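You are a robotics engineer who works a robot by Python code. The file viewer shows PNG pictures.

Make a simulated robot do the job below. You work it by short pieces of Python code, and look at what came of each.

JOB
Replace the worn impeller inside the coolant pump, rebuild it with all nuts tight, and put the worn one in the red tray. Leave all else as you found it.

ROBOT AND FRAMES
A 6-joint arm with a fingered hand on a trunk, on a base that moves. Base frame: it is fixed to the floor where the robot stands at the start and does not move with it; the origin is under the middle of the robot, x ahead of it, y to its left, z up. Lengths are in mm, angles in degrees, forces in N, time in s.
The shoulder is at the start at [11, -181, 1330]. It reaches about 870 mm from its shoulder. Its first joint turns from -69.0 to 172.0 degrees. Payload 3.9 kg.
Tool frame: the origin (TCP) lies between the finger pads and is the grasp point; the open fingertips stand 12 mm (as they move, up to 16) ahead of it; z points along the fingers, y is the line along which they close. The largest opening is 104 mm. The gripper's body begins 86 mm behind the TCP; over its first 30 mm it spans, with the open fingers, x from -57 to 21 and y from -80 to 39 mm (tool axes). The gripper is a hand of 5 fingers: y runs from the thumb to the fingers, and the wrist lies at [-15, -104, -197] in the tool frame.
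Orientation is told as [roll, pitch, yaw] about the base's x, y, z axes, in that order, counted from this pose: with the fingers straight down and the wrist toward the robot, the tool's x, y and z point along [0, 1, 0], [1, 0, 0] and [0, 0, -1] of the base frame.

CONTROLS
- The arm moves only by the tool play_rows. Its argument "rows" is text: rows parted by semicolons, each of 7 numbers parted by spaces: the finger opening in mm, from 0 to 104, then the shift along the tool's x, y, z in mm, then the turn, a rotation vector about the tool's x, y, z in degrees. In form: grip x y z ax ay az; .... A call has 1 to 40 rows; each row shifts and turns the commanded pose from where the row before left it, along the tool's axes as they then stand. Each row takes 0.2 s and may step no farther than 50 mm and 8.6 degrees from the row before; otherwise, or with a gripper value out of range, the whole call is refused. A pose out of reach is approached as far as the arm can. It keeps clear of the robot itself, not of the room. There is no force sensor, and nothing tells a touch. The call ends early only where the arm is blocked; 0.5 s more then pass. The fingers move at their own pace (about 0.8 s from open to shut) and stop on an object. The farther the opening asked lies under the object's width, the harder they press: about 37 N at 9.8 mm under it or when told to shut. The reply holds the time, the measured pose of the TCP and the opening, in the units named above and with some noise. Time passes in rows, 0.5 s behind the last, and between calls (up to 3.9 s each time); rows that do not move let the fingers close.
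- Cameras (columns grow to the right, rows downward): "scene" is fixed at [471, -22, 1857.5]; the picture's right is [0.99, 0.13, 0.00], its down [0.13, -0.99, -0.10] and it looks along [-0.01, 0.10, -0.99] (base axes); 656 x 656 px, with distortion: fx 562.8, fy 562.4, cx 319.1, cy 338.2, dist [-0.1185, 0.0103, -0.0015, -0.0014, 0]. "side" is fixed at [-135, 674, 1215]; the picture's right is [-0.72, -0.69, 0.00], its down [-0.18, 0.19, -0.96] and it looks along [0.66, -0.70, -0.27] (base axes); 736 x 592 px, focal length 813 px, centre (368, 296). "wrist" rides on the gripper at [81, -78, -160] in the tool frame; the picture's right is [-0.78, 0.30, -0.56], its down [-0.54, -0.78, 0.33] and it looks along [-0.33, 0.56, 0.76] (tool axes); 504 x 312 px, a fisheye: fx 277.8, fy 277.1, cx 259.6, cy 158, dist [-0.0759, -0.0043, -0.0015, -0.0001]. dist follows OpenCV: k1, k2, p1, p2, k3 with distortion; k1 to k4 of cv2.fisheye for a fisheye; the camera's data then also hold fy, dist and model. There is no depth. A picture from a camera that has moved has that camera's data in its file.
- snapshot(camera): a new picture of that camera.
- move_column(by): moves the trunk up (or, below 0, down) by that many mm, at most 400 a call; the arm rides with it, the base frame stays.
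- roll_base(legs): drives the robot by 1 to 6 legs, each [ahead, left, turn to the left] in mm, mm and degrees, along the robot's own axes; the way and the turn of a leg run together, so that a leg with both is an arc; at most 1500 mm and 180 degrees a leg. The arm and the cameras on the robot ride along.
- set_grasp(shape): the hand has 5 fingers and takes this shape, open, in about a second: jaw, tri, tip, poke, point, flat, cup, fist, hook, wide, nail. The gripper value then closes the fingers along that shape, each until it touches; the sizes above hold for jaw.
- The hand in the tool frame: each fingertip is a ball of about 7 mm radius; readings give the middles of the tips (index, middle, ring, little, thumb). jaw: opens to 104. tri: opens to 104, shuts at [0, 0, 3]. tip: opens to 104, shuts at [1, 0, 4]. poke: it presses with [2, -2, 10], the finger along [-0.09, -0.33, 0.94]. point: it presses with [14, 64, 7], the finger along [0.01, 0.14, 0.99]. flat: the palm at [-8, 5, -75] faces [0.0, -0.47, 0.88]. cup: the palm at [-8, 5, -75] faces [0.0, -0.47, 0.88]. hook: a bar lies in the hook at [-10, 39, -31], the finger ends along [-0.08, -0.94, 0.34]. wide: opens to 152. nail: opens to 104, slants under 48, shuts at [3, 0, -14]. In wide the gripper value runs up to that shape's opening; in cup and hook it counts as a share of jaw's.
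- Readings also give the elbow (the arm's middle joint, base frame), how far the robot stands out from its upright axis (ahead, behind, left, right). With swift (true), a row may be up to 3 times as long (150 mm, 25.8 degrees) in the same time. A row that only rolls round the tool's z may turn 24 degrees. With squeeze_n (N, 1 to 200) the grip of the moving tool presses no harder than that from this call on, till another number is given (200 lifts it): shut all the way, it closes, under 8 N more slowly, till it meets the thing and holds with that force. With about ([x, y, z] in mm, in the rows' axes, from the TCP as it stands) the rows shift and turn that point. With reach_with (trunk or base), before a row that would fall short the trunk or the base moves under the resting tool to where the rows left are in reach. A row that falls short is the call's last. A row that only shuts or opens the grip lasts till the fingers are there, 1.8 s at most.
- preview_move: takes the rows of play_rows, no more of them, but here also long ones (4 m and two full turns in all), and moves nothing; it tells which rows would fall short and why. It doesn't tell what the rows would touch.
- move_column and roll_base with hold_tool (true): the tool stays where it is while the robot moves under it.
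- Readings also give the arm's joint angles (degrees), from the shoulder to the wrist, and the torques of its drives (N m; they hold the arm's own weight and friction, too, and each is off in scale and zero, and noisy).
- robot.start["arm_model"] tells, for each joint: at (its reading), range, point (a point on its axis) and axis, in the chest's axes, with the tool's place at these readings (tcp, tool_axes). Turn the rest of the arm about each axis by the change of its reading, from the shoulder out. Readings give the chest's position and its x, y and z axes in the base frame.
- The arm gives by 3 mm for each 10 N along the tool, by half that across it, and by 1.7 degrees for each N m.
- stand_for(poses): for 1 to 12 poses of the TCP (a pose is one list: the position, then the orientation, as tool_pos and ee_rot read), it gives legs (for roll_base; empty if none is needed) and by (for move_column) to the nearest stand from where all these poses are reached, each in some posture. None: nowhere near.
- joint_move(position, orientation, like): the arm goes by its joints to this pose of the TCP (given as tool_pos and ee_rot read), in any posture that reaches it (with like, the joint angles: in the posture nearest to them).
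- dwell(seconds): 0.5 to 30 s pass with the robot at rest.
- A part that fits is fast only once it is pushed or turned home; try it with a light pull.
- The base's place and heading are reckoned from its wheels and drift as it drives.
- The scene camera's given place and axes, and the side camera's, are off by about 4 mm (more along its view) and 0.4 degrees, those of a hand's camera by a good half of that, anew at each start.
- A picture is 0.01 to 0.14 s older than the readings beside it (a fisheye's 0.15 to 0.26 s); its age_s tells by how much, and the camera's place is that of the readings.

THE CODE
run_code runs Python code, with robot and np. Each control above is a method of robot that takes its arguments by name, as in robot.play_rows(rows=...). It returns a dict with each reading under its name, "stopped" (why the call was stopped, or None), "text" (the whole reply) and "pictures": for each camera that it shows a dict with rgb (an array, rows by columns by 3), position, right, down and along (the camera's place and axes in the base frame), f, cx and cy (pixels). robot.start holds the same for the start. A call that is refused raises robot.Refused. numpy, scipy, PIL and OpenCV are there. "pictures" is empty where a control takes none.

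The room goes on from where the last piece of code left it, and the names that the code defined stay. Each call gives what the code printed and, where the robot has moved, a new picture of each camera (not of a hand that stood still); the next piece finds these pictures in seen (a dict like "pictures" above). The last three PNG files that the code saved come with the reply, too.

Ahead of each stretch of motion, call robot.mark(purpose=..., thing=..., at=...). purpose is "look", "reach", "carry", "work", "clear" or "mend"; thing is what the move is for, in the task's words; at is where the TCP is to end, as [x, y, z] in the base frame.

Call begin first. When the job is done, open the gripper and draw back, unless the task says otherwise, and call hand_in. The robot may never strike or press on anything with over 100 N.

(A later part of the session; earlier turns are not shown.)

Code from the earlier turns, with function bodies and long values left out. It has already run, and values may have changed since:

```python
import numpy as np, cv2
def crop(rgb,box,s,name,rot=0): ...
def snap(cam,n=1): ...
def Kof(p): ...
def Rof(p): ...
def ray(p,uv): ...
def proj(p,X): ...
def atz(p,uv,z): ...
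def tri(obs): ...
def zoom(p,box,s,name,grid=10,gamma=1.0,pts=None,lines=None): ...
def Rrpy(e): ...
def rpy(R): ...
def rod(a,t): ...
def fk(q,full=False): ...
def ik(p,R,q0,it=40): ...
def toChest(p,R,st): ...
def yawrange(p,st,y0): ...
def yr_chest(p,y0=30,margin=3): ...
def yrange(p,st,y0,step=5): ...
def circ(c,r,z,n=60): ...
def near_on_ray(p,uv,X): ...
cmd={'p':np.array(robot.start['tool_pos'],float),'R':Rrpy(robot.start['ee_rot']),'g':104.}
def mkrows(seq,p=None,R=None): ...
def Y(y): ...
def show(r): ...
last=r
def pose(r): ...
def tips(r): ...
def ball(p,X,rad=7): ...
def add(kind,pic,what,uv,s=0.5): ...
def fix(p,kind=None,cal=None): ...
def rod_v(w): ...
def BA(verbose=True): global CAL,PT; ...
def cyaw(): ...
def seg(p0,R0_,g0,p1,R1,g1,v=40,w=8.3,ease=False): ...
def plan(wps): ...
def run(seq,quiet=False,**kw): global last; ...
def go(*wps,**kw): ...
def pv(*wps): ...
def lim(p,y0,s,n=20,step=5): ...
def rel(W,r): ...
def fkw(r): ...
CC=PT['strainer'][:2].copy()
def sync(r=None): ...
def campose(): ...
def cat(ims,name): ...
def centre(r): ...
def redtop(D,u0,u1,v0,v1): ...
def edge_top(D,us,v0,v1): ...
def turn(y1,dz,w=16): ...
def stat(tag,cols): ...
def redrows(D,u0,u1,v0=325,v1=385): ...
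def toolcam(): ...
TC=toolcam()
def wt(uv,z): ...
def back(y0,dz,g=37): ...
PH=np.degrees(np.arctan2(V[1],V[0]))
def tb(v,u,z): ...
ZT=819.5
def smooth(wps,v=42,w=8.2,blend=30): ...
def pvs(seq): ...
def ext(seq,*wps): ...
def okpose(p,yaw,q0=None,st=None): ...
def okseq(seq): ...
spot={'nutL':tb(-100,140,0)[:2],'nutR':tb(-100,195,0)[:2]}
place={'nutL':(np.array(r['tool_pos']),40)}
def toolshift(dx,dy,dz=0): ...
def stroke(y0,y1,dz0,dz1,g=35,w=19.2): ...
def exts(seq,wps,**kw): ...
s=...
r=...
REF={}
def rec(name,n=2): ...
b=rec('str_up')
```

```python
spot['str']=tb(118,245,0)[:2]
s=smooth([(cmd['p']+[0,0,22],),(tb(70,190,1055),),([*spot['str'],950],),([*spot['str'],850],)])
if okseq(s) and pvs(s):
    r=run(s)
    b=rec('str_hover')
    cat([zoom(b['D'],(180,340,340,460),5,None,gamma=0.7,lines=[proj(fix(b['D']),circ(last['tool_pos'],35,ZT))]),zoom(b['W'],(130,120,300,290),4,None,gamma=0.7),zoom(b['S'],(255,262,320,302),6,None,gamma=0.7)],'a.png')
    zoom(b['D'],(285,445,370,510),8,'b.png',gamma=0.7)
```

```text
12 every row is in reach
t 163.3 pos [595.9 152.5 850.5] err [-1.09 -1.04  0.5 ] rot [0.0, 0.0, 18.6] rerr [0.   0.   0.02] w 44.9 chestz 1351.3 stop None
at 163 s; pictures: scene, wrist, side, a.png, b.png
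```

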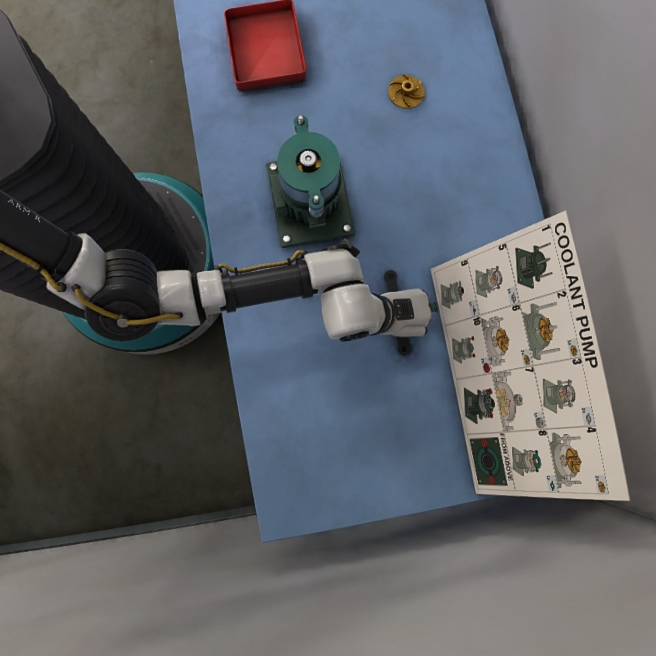

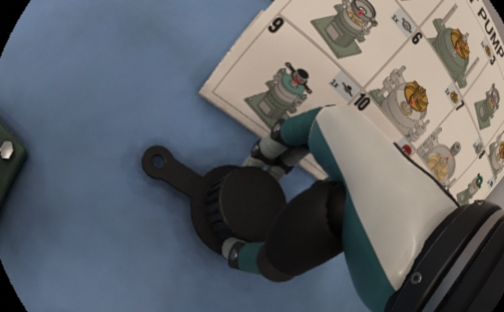

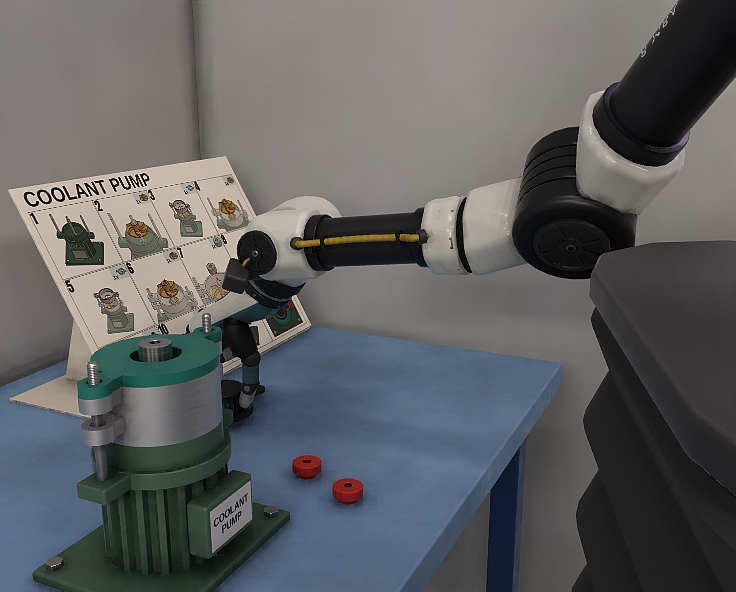

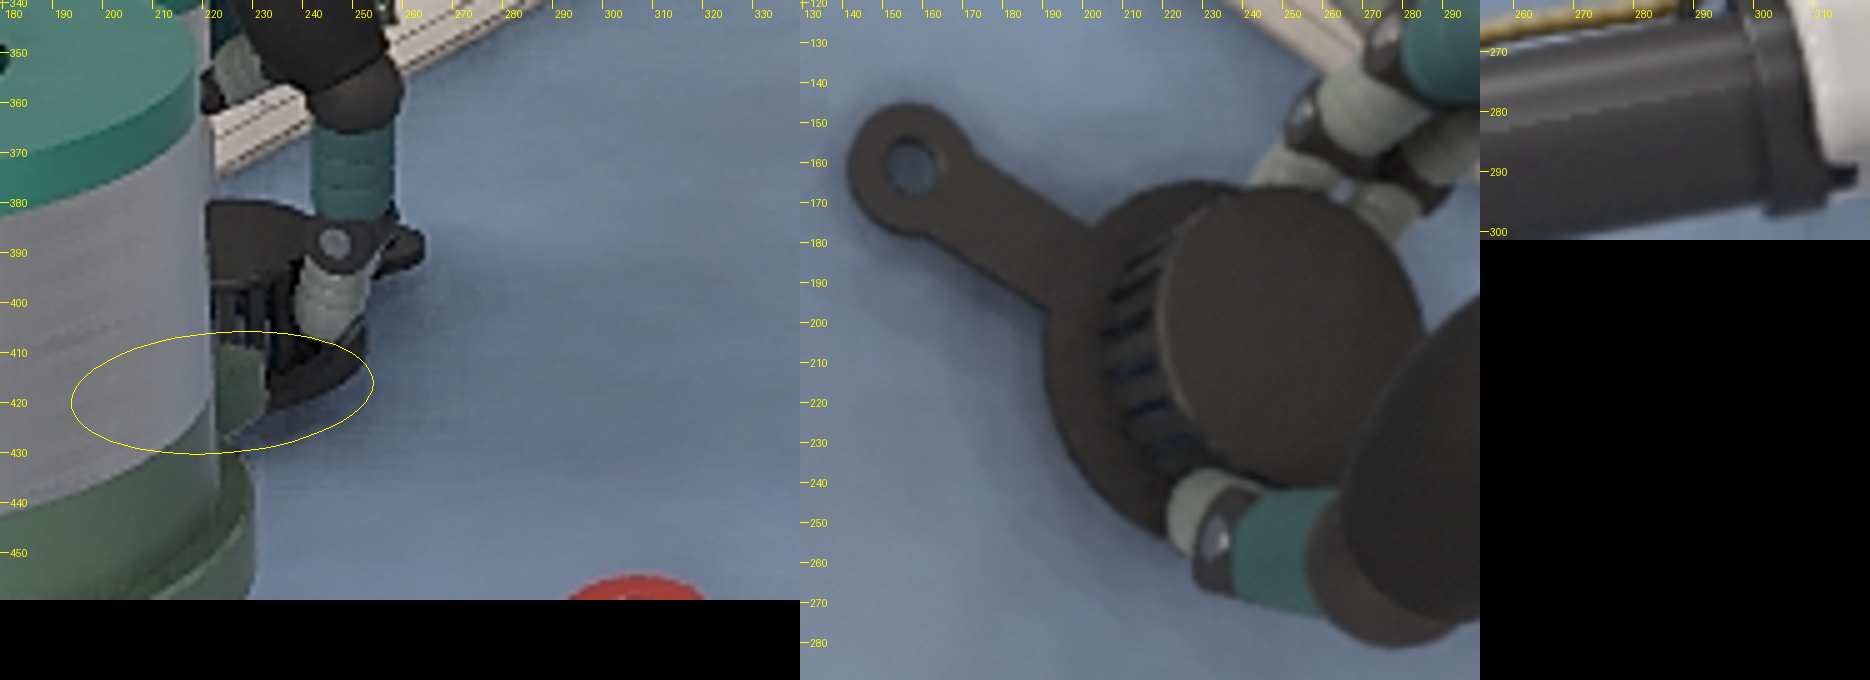

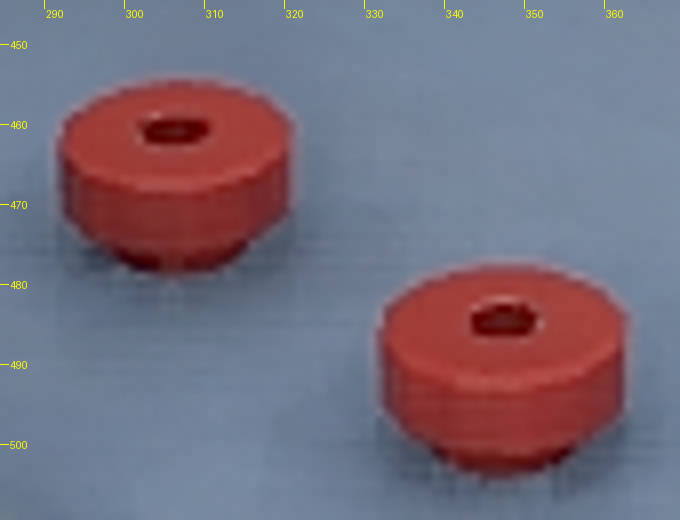

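```python
r=go((cmd['p']+[0,0,-7],None,None,7),(cmd['p']+[0,0,-9.8],None,None,3)); a=rec('str_set')
place['str']=(np.array(r['tool_pos']),PH)
robot.mark(purpose='clear',thing='strainer',at=[*spot['str'],890])
go((None,None,66),(cmd['p']+[0,0,36],None,None,20),quiet=True)
S5=snap('scene',5);D5=snap('side',5)
zoom(S5,(270,105,350,225),9,'a.png',gamma=0.8); zoom(D5,(70,300,235,400),8,'b.png',gamma=0.8)
```

```text
t 164.0 pos [597.3 152.3 840.9] err [ 0.31 -1.24  0.7 ] rot [0.0, 0.0, 18.6] rerr [0.   0.   0.02] w 44.9 chestz 1351.3 stop None
at 166 s; pictures: scene, wrist, side, a.png, b.png
```

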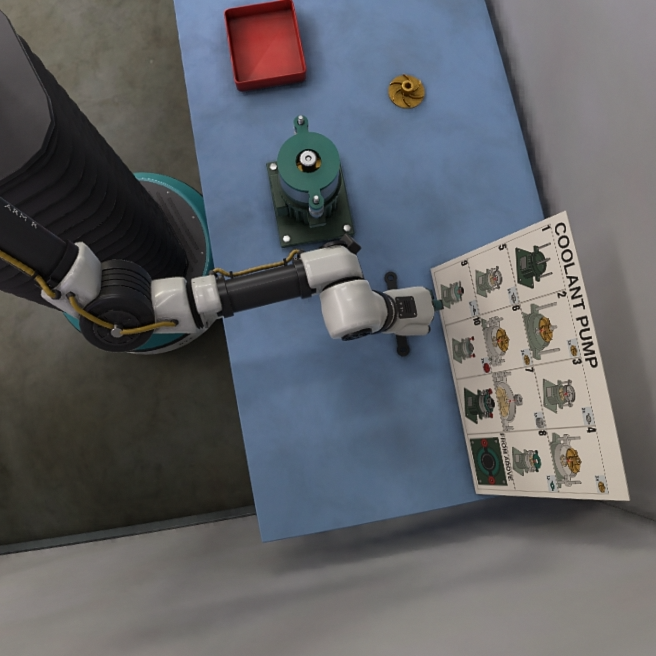

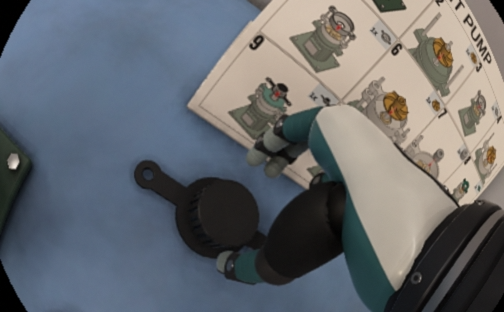

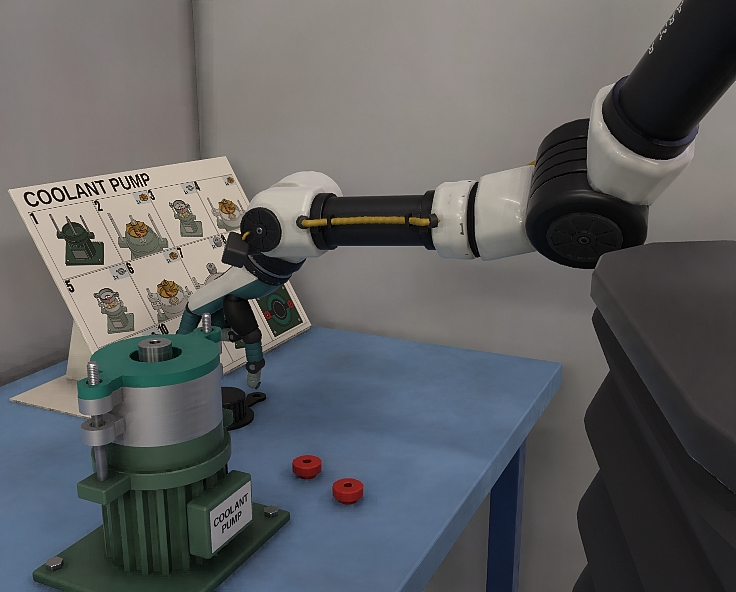

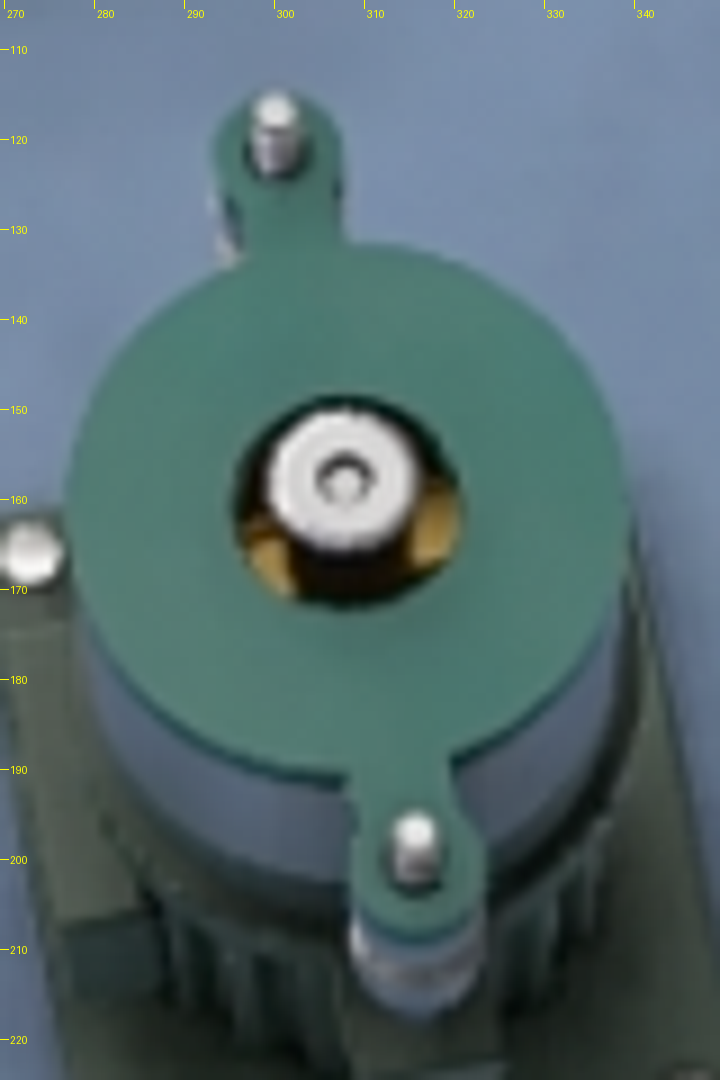

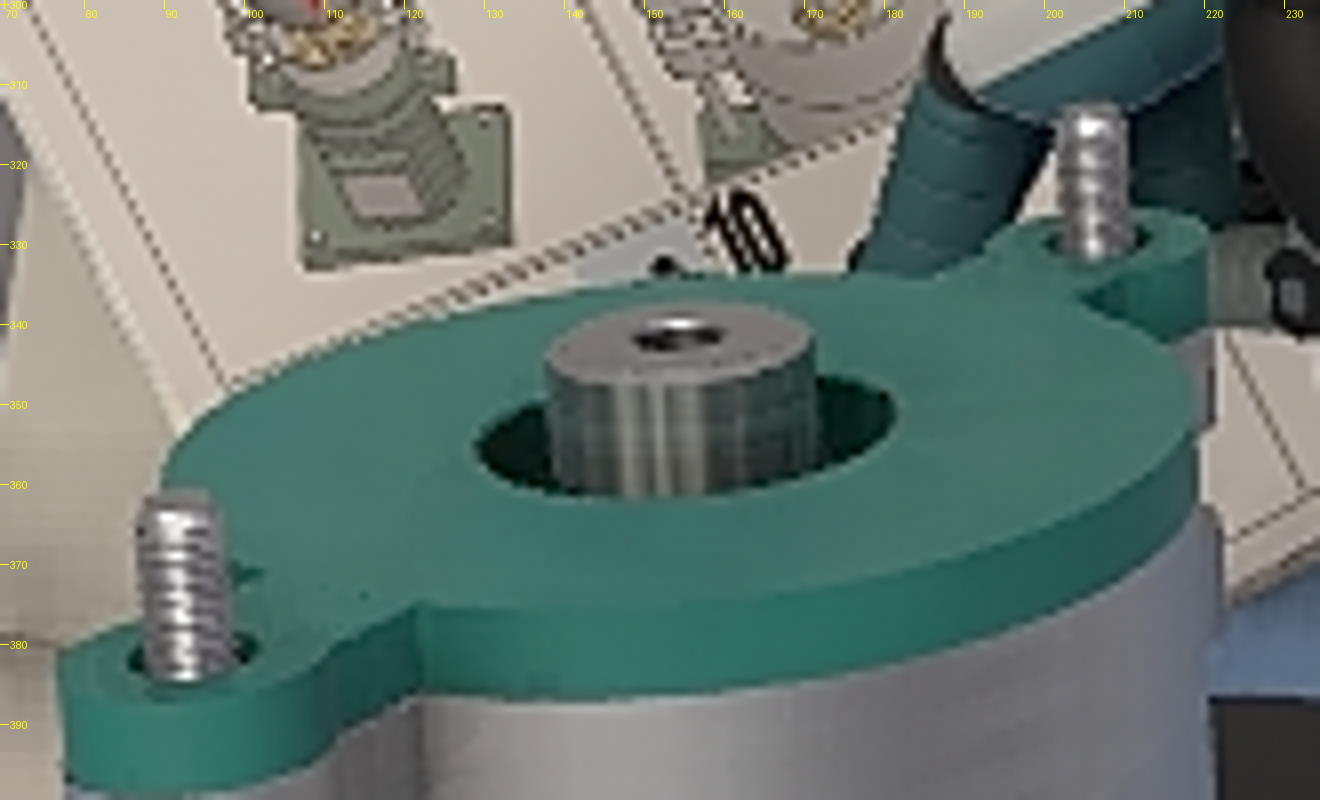

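```python
for k,a,b in (('studL',(300.0,116.6),(91.5,361.5)),('studR',(315.6,196.7),(205.8,313.0)),('snut',(307.7,157.7),(154.3,341.6))):
    print(k,*tri([(fix(S5),a),(fix(D5),b)]))
robot.mark(purpose='reach',thing='cover',at=[*CC,997])
s=smooth([(tb(112,240,950),None,80),(tb(70,150,1050),None,104),([*CC,1045],),([*CC,1012],)])
if okseq(s) and pvs(s):
    r=run(s)
    b=rec('cov_hover',3);W,D=b['W'],b['D'];print(last['fingertips'],campose()[0]); T=tips(r)
    cat([zoom(D,(60,290,240,410),5,None,gamma=0.7,lines=[ball(fix(D),x) for x in T]+[proj(fix(D),circ(CC,49,997))]),zoom(W,(130,120,330,312),4,None,gamma=0.7,lines=[proj(TC,circ([0,0],49,r['tool_pos'][2]-997)),proj(TC,circ([0,0],12.5,r['tool_pos'][2]-1007))])],'a.png')
```

```text
studL [ 385.59  412.99 1011.81] [array([-0.1,  0.2]), array([-0.5, -0.1])]
studR [ 428.78  283.84 1011.34] [array([-0.,  0.]), array([-0.1,  0. ])]
snut [ 407.25  348.24 1005.97] [array([ 0., -0.]), array([-0.1,  0.1])]
11 every row is in reach
t 168.6 pos [ 407.1  348.  1013.7] err [ 0.01 -0.18  1.7 ] rot [0.0, 0.0, 18.6] rerr [0.   0.   0.02] w 97.7 chestz 1350.8 stop None
[[8.9, 58.1, 3.7], [-7.9, 59.1, 4.2], [-24.6, -7.2, -56.5], [-36.3, -7.9, -62.4], [0.0, -59.7, 0.7]] [ 406.94  347.68 1013.23]
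at 172 s; pictures: scene, wrist, side, a.png
```

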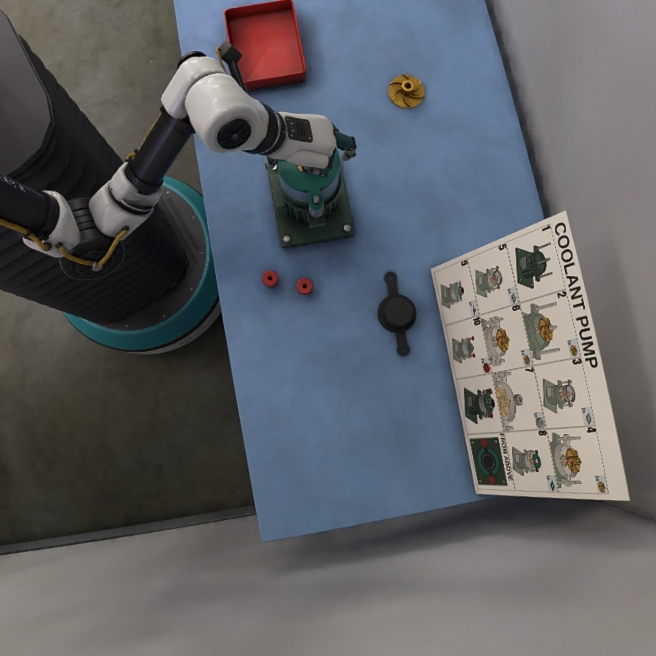

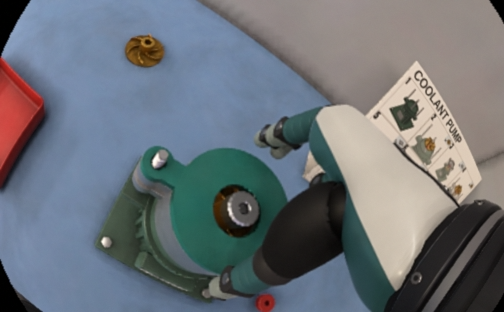

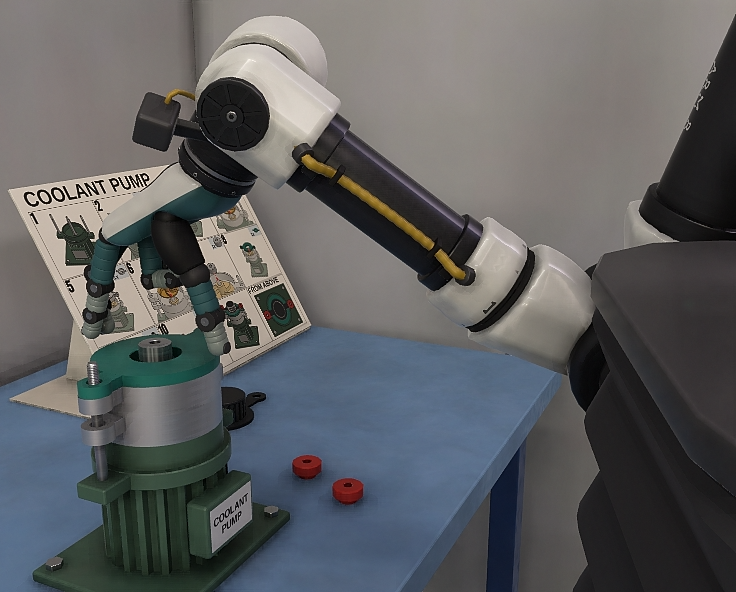

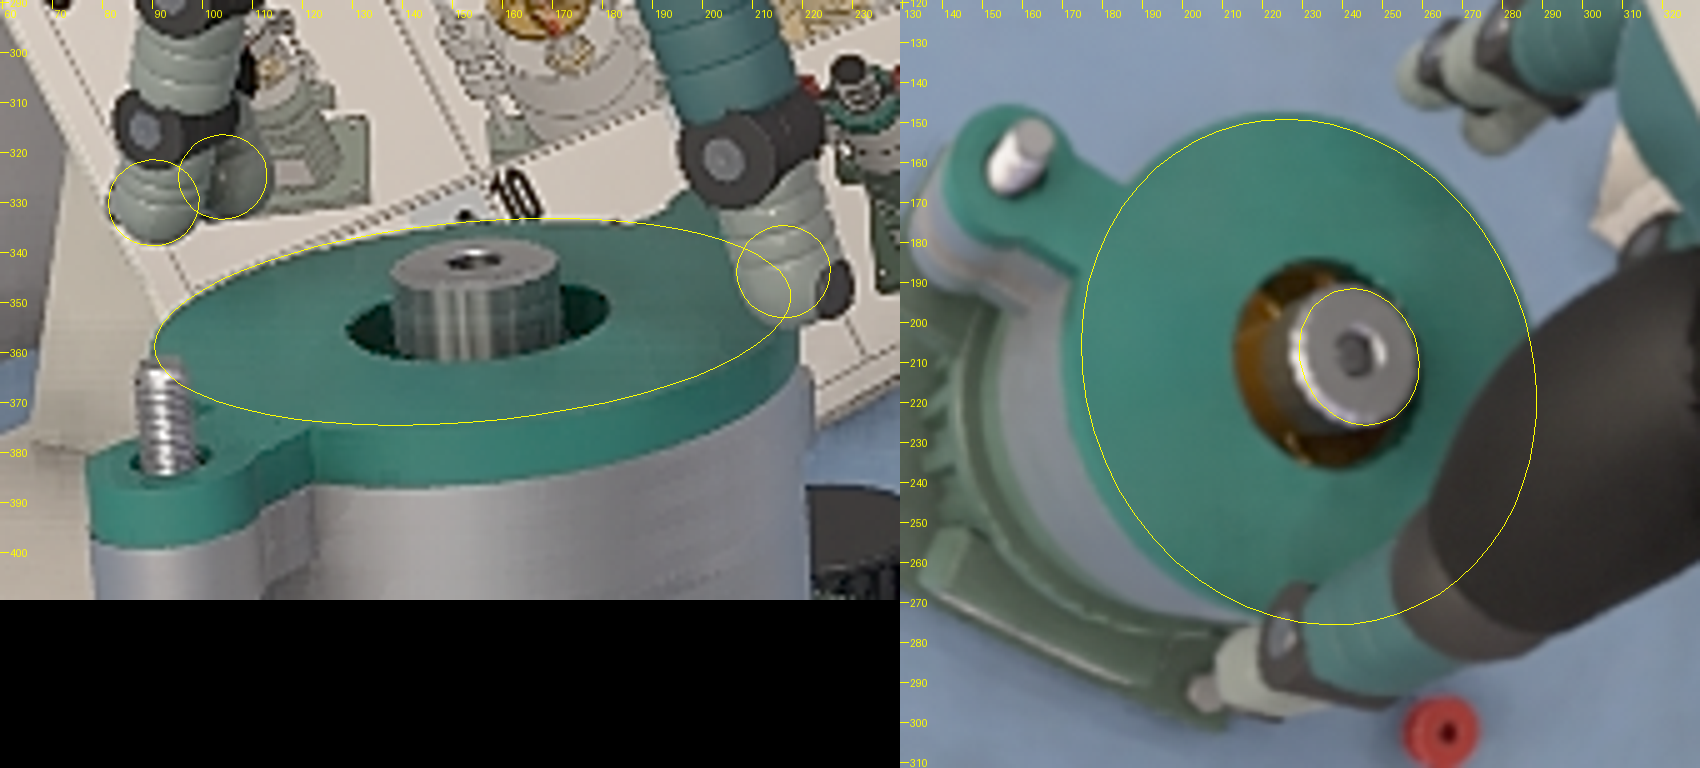

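```python
go((toolshift(0.3,0.4,17.3),None,None,6)); print(last['fingertips'])
go((None,None,80),squeeze_n=18); print(last['fingertips'],centre(last))
a=rec('cov_grip')
robot.mark(purpose='carry',thing='cover',at=list(tb(0,290,830)))
go((cmd['p']+[0,0,10],None,None,5)); print(last['fingertips'],centre(last))
b=rec('cov_10')
cat([zoom(a['D'],(60,310,240,420),4,None,gamma=0.7),zoom(b['D'],(60,310,240,420),4,None,gamma=0.7)],'a.png')
```

```text
t 175.3 pos [407.2 347.5 995.7] err [-0.17 -1.1   1.  ] rot [0.0, 0.0, 18.6] rerr [0.   0.   0.02] w 97.7 chestz 1350.7 stop None
[[8.9, 58.1, 3.7], [-7.9, 59.1, 4.2], [-24.6, -7.2, -56.5], [-36.3, -7.9, -62.4], [0.0, -59.7, 0.7]]
t 176.6 pos [407.3 347.7 996.7] err [-0.07 -0.9   2.  ] rot [0.0, 0.0, 18.7] rerr [0.   0.   0.12] w 92.7 chestz 1351.2 stop None
[[8.9, 53.4, 3.8], [-8.7, 53.0, 4.5], [-25.0, -7.0, -60.4], [-36.2, -8.2, -65.7], [-0.9, -53.7, 3.2]] (array([1.31, 0.1 ]), np.float64(53.84167547071849), array([406.97, 348.97, 992.87]))
t 177.6 pos [ 406.9  347.8 1004. ] err [-0.47 -0.8  -0.7 ] rot [0.0, 0.0, 18.7] rerr [0.   0.   0.12] w 92.6 chestz 1351.1 stop None
[[8.9, 53.4, 3.8], [-8.7, 53.0, 4.5], [-25.6, -5.8, -65.6], [-37.2, -5.7, -69.8], [0.4, -54.4, 2.9]] (array([ 1.31, -0.24]), np.float64(54.17072442089608), array([ 406.25,  348.97, 1000.27]))
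at 178 s; pictures: scene, wrist, side, a.png
```

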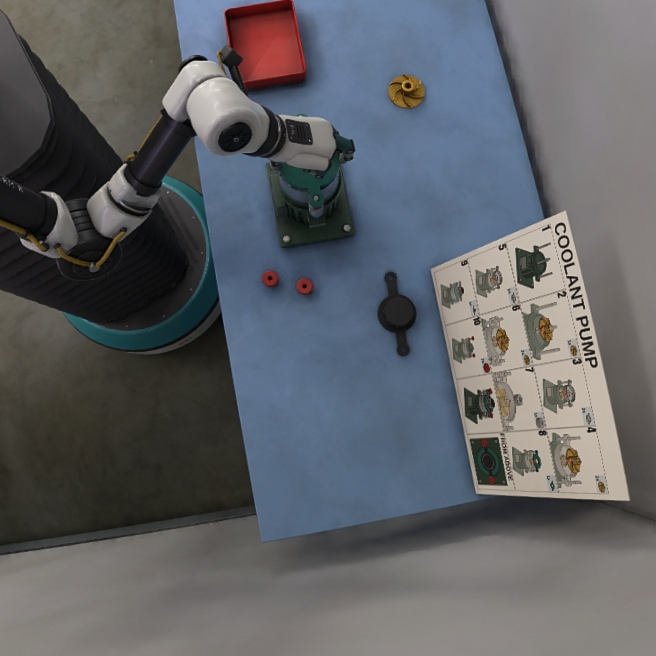

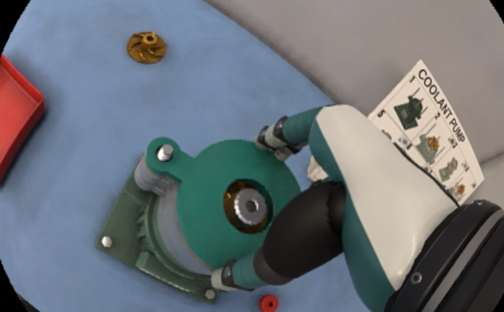

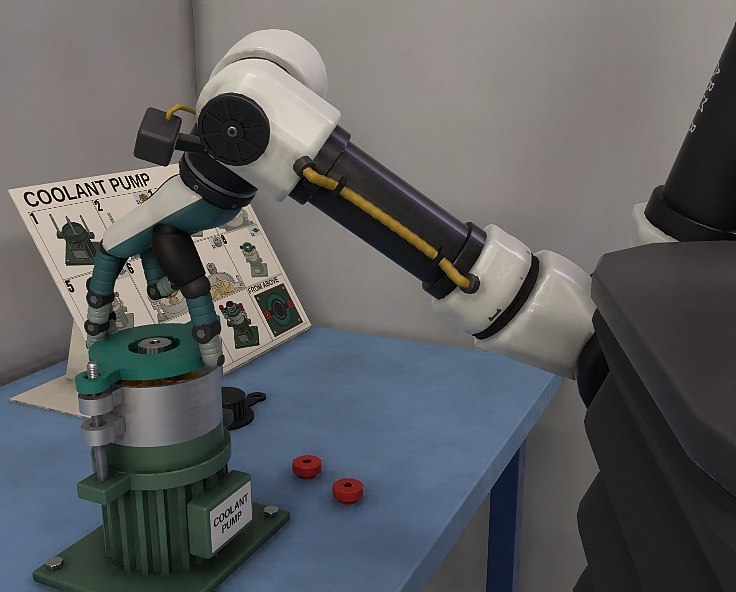

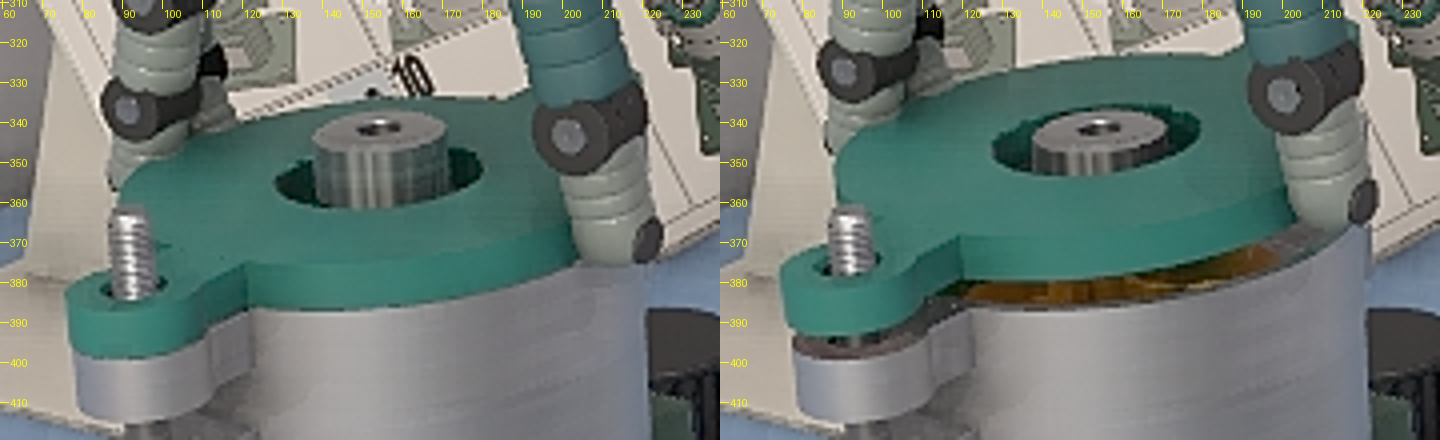

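```python
go((cmd['p']+[0,0,21],None,None,5.5)); print(last['fingertips'],centre(last))
b=rec('cov_up')
cat([zoom(b['D'],(60,285,240,410),5,None,gamma=0.7),zoom(b['W'],(130,120,330,312),3.3,None,gamma=0.7)],'a.png')
```

```text
t 178.9 pos [ 406.8  346.9 1025. ] err [-0.57 -1.7  -0.7 ] rot [0.0, 0.2, 18.6] rerr [-0.06  0.19  0.02] w 92.4 chestz 1351.1 stop None
[[9.8, 54.1, 3.4], [-8.7, 53.0, 4.5], [-24.8, -3.7, -66.4], [-36.7, -4.1, -71.7], [0.4, -54.4, 2.9]] (array([ 3.74, -0.03]), np.float64(54.47042415952239), array([ 405.57,  350.43, 1021.4 ]))
at 179 s; pictures: scene, wrist, side, a.png
```

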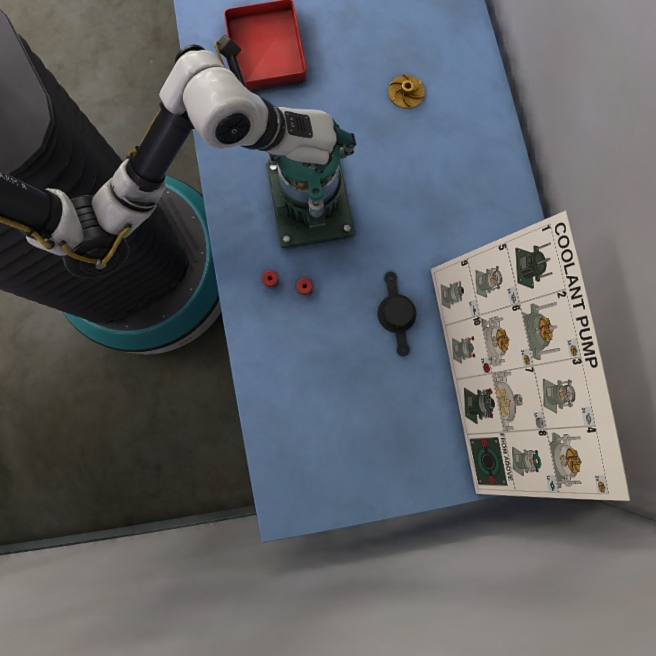

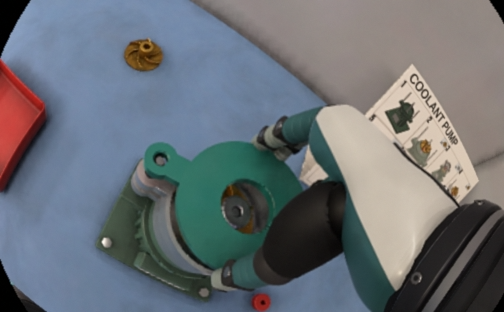

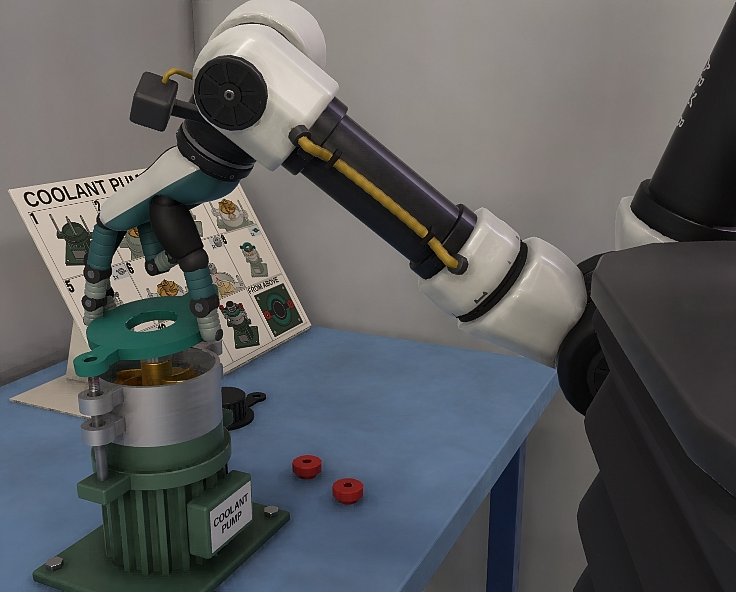

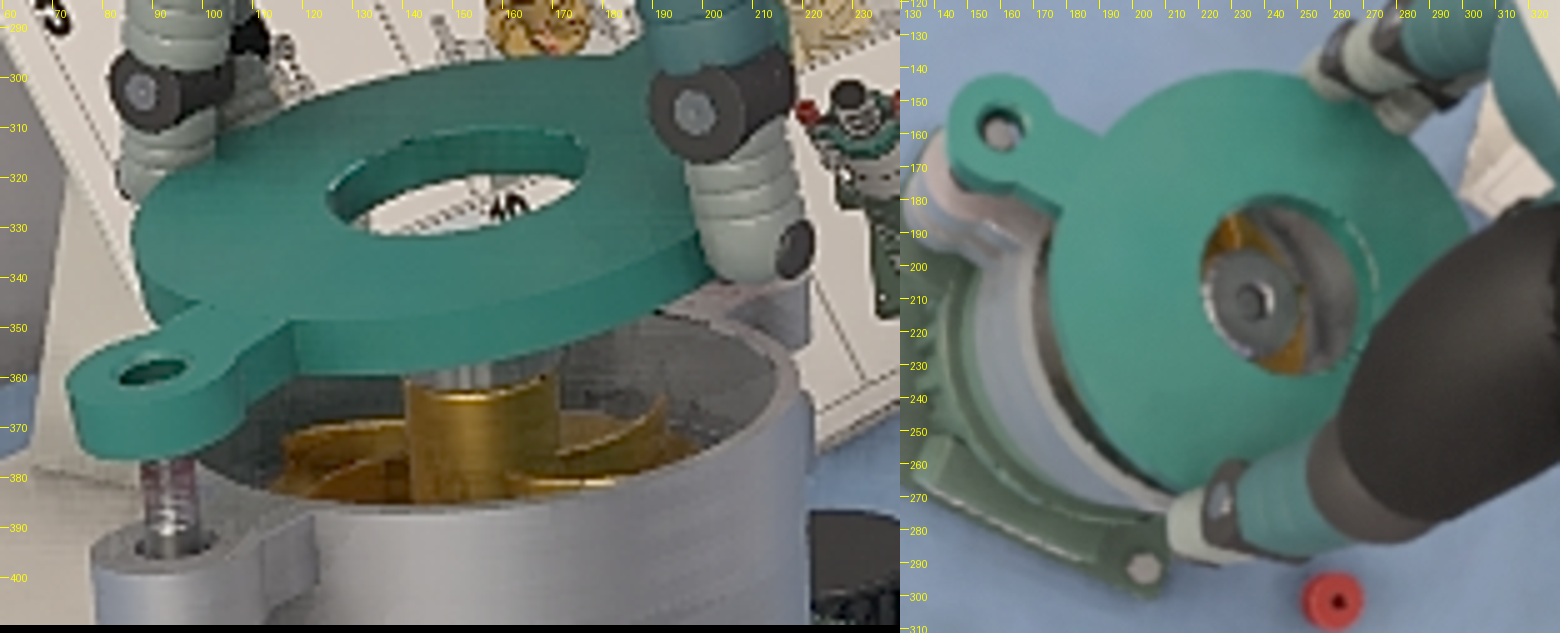

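```python
cat([zoom(REF[k]['W'],(140,132,190,182),9,None,gamma=0.7) for k in('cov_grip','cov_10','cov_up')],'a.png')
cat([zoom(REF[k]['S'],(295,178,335,218),11,None,gamma=0.7) for k in('cov_grip','cov_10','cov_up')],'b.png')
print(wt((160.3,158),11),wt((160.3,160),13.2))
for k in('cov_grip','cov_10','cov_up'): print(REF[k]['r']['joint torques'])
```

```text
[69.07  0.76 11.  ] [68.26  0.51 13.2 ]
[9.78, 4.46, 0.35, 6.2, -0.88, 0.74, 0.09]
[11.1, 4.33, 0.35, 7.13, -1.3, 1.08, 0.15]
[12.19, 6.02, 0.33, 6.93, -1.71, 1.22, 0.25]
at 179 s; pictures: a.png, b.png
```

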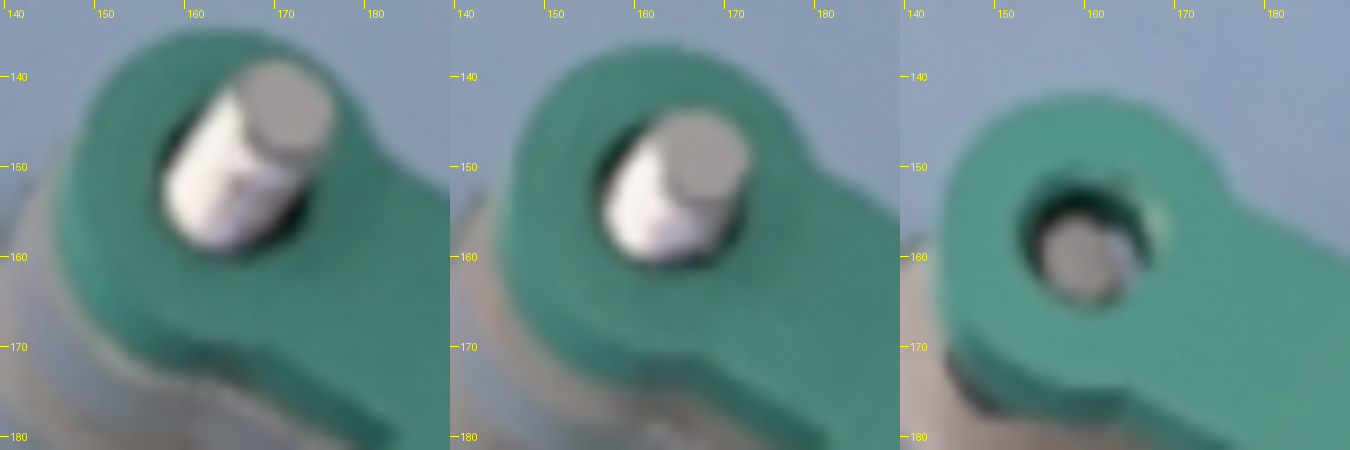

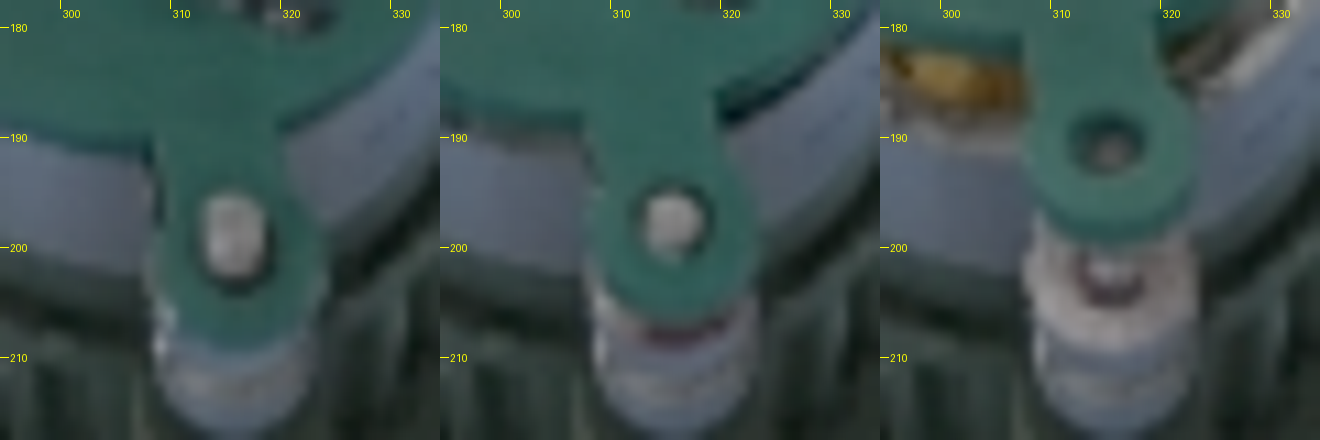

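```python
go((toolshift(0.3,0,-15),None,None,5)); print(last['fingertips'],centre(last),last['joint torques'])
b=rec('cov_up2')
cat([zoom(b['D'],(60,265,240,400),4.5,None,gamma=0.7),zoom(b['W'],(130,120,330,312),3.1,None,gamma=0.7)],'a.png')
```

```text
t 180.5 pos [ 408.   349.7 1041.5] err [0.72 0.82 0.8 ] rot [-0.1, 0.2, 18.3] rerr [-0.16  0.16 -0.27] w 94.3 chestz 1350.4 stop None
[[7.8, 54.6, 4.0], [-9.1, 53.2, 4.8], [-24.8, -3.7, -66.4], [-36.7, -4.1, -71.7], [0.6, -53.1, 3.5]] (array([3.75, 0.78]), np.float64(53.972080571460346), array([ 407.55,  353.49, 1037.39])) [10.11, 4.6, 0.35, 7.04, -0.97, 0.87, 0.11]
at 181 s; pictures: scene, wrist, side, a.png
```

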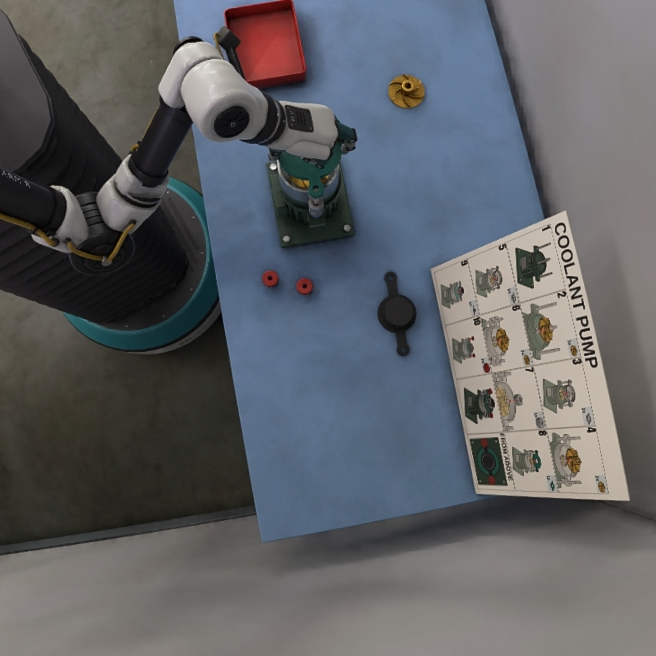

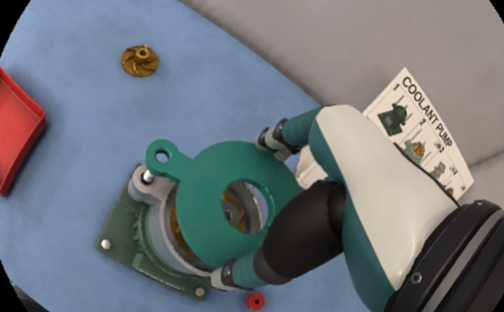

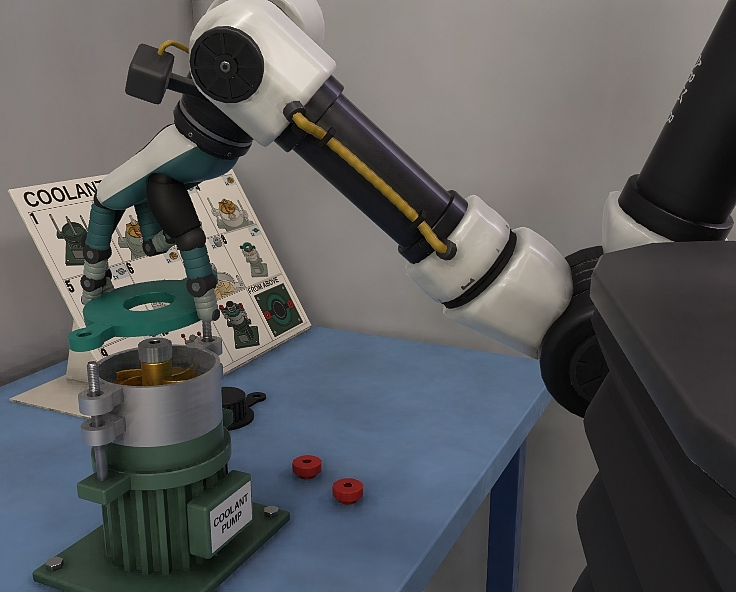

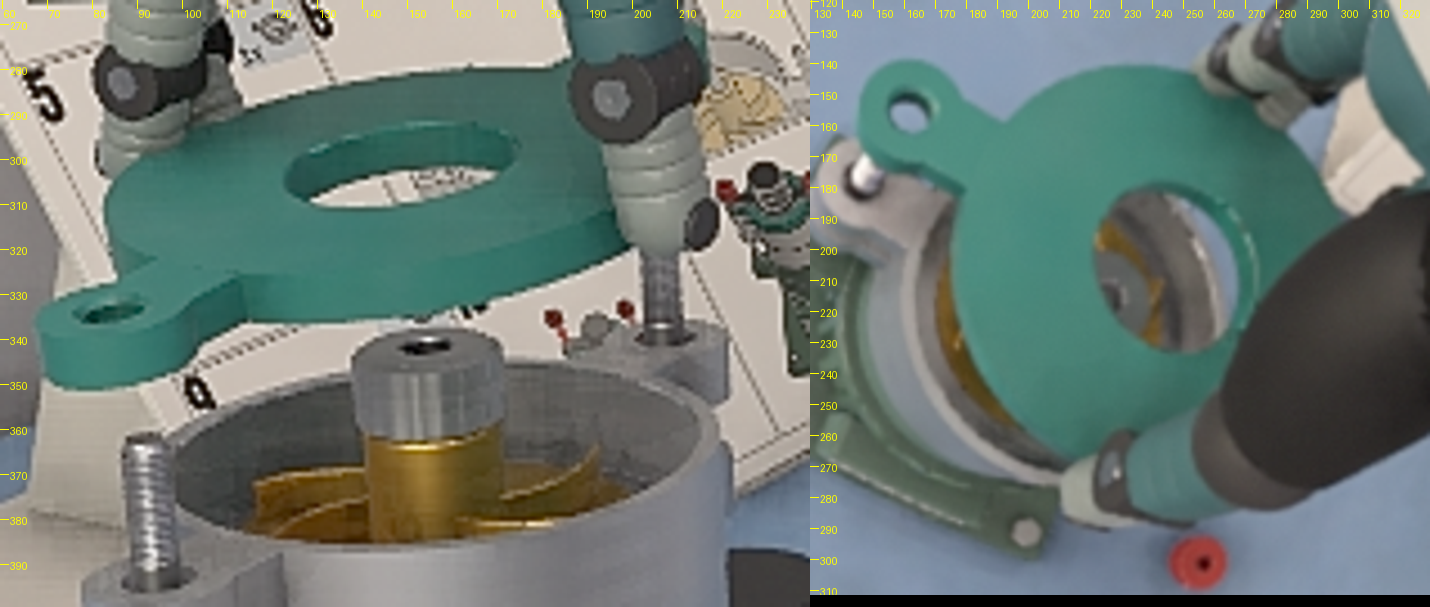

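```python
spot['cov']=tb(0,295,0)[:2]
robot.mark(purpose='carry',thing='cover',at=[*spot['cov'],831])
s=smooth([(cmd['p']+[0,0,12],),(tb(95,190,1052),),(tb(85,285,945),),([*spot['cov'],872],),([*spot['cov'],842],)],v=36)
if okseq(s) and pvs(s):
    r=run(s)
    b=rec('cov_hover2'); u,v=proj(fix(b['D']),[*spot['cov'],830]).astype(int)
    cat([zoom(b['D'],(u-75,v-50,u+75,v+45),6,None,gamma=0.7,lines=[proj(fix(b['D']),circ(last['tool_pos'],50,ZT))]),zoom(b['W'],(130,120,330,312),3,None,gamma=0.7)],'a.png')
    zoom(snap('scene',5),(270,105,350,225),9,'b.png',gamma=0.8)
```

```text
15 every row is in reach
t 184.7 pos [501.3  67.8 843.4] err [ 0.24 -0.75  1.4 ] rot [-0.1, 0.2, 18.3] rerr [-0.16  0.16 -0.27] w 93.7 chestz 1350.2 stop None
at 185 s; pictures: scene, wrist, side, a.png, b.png
```

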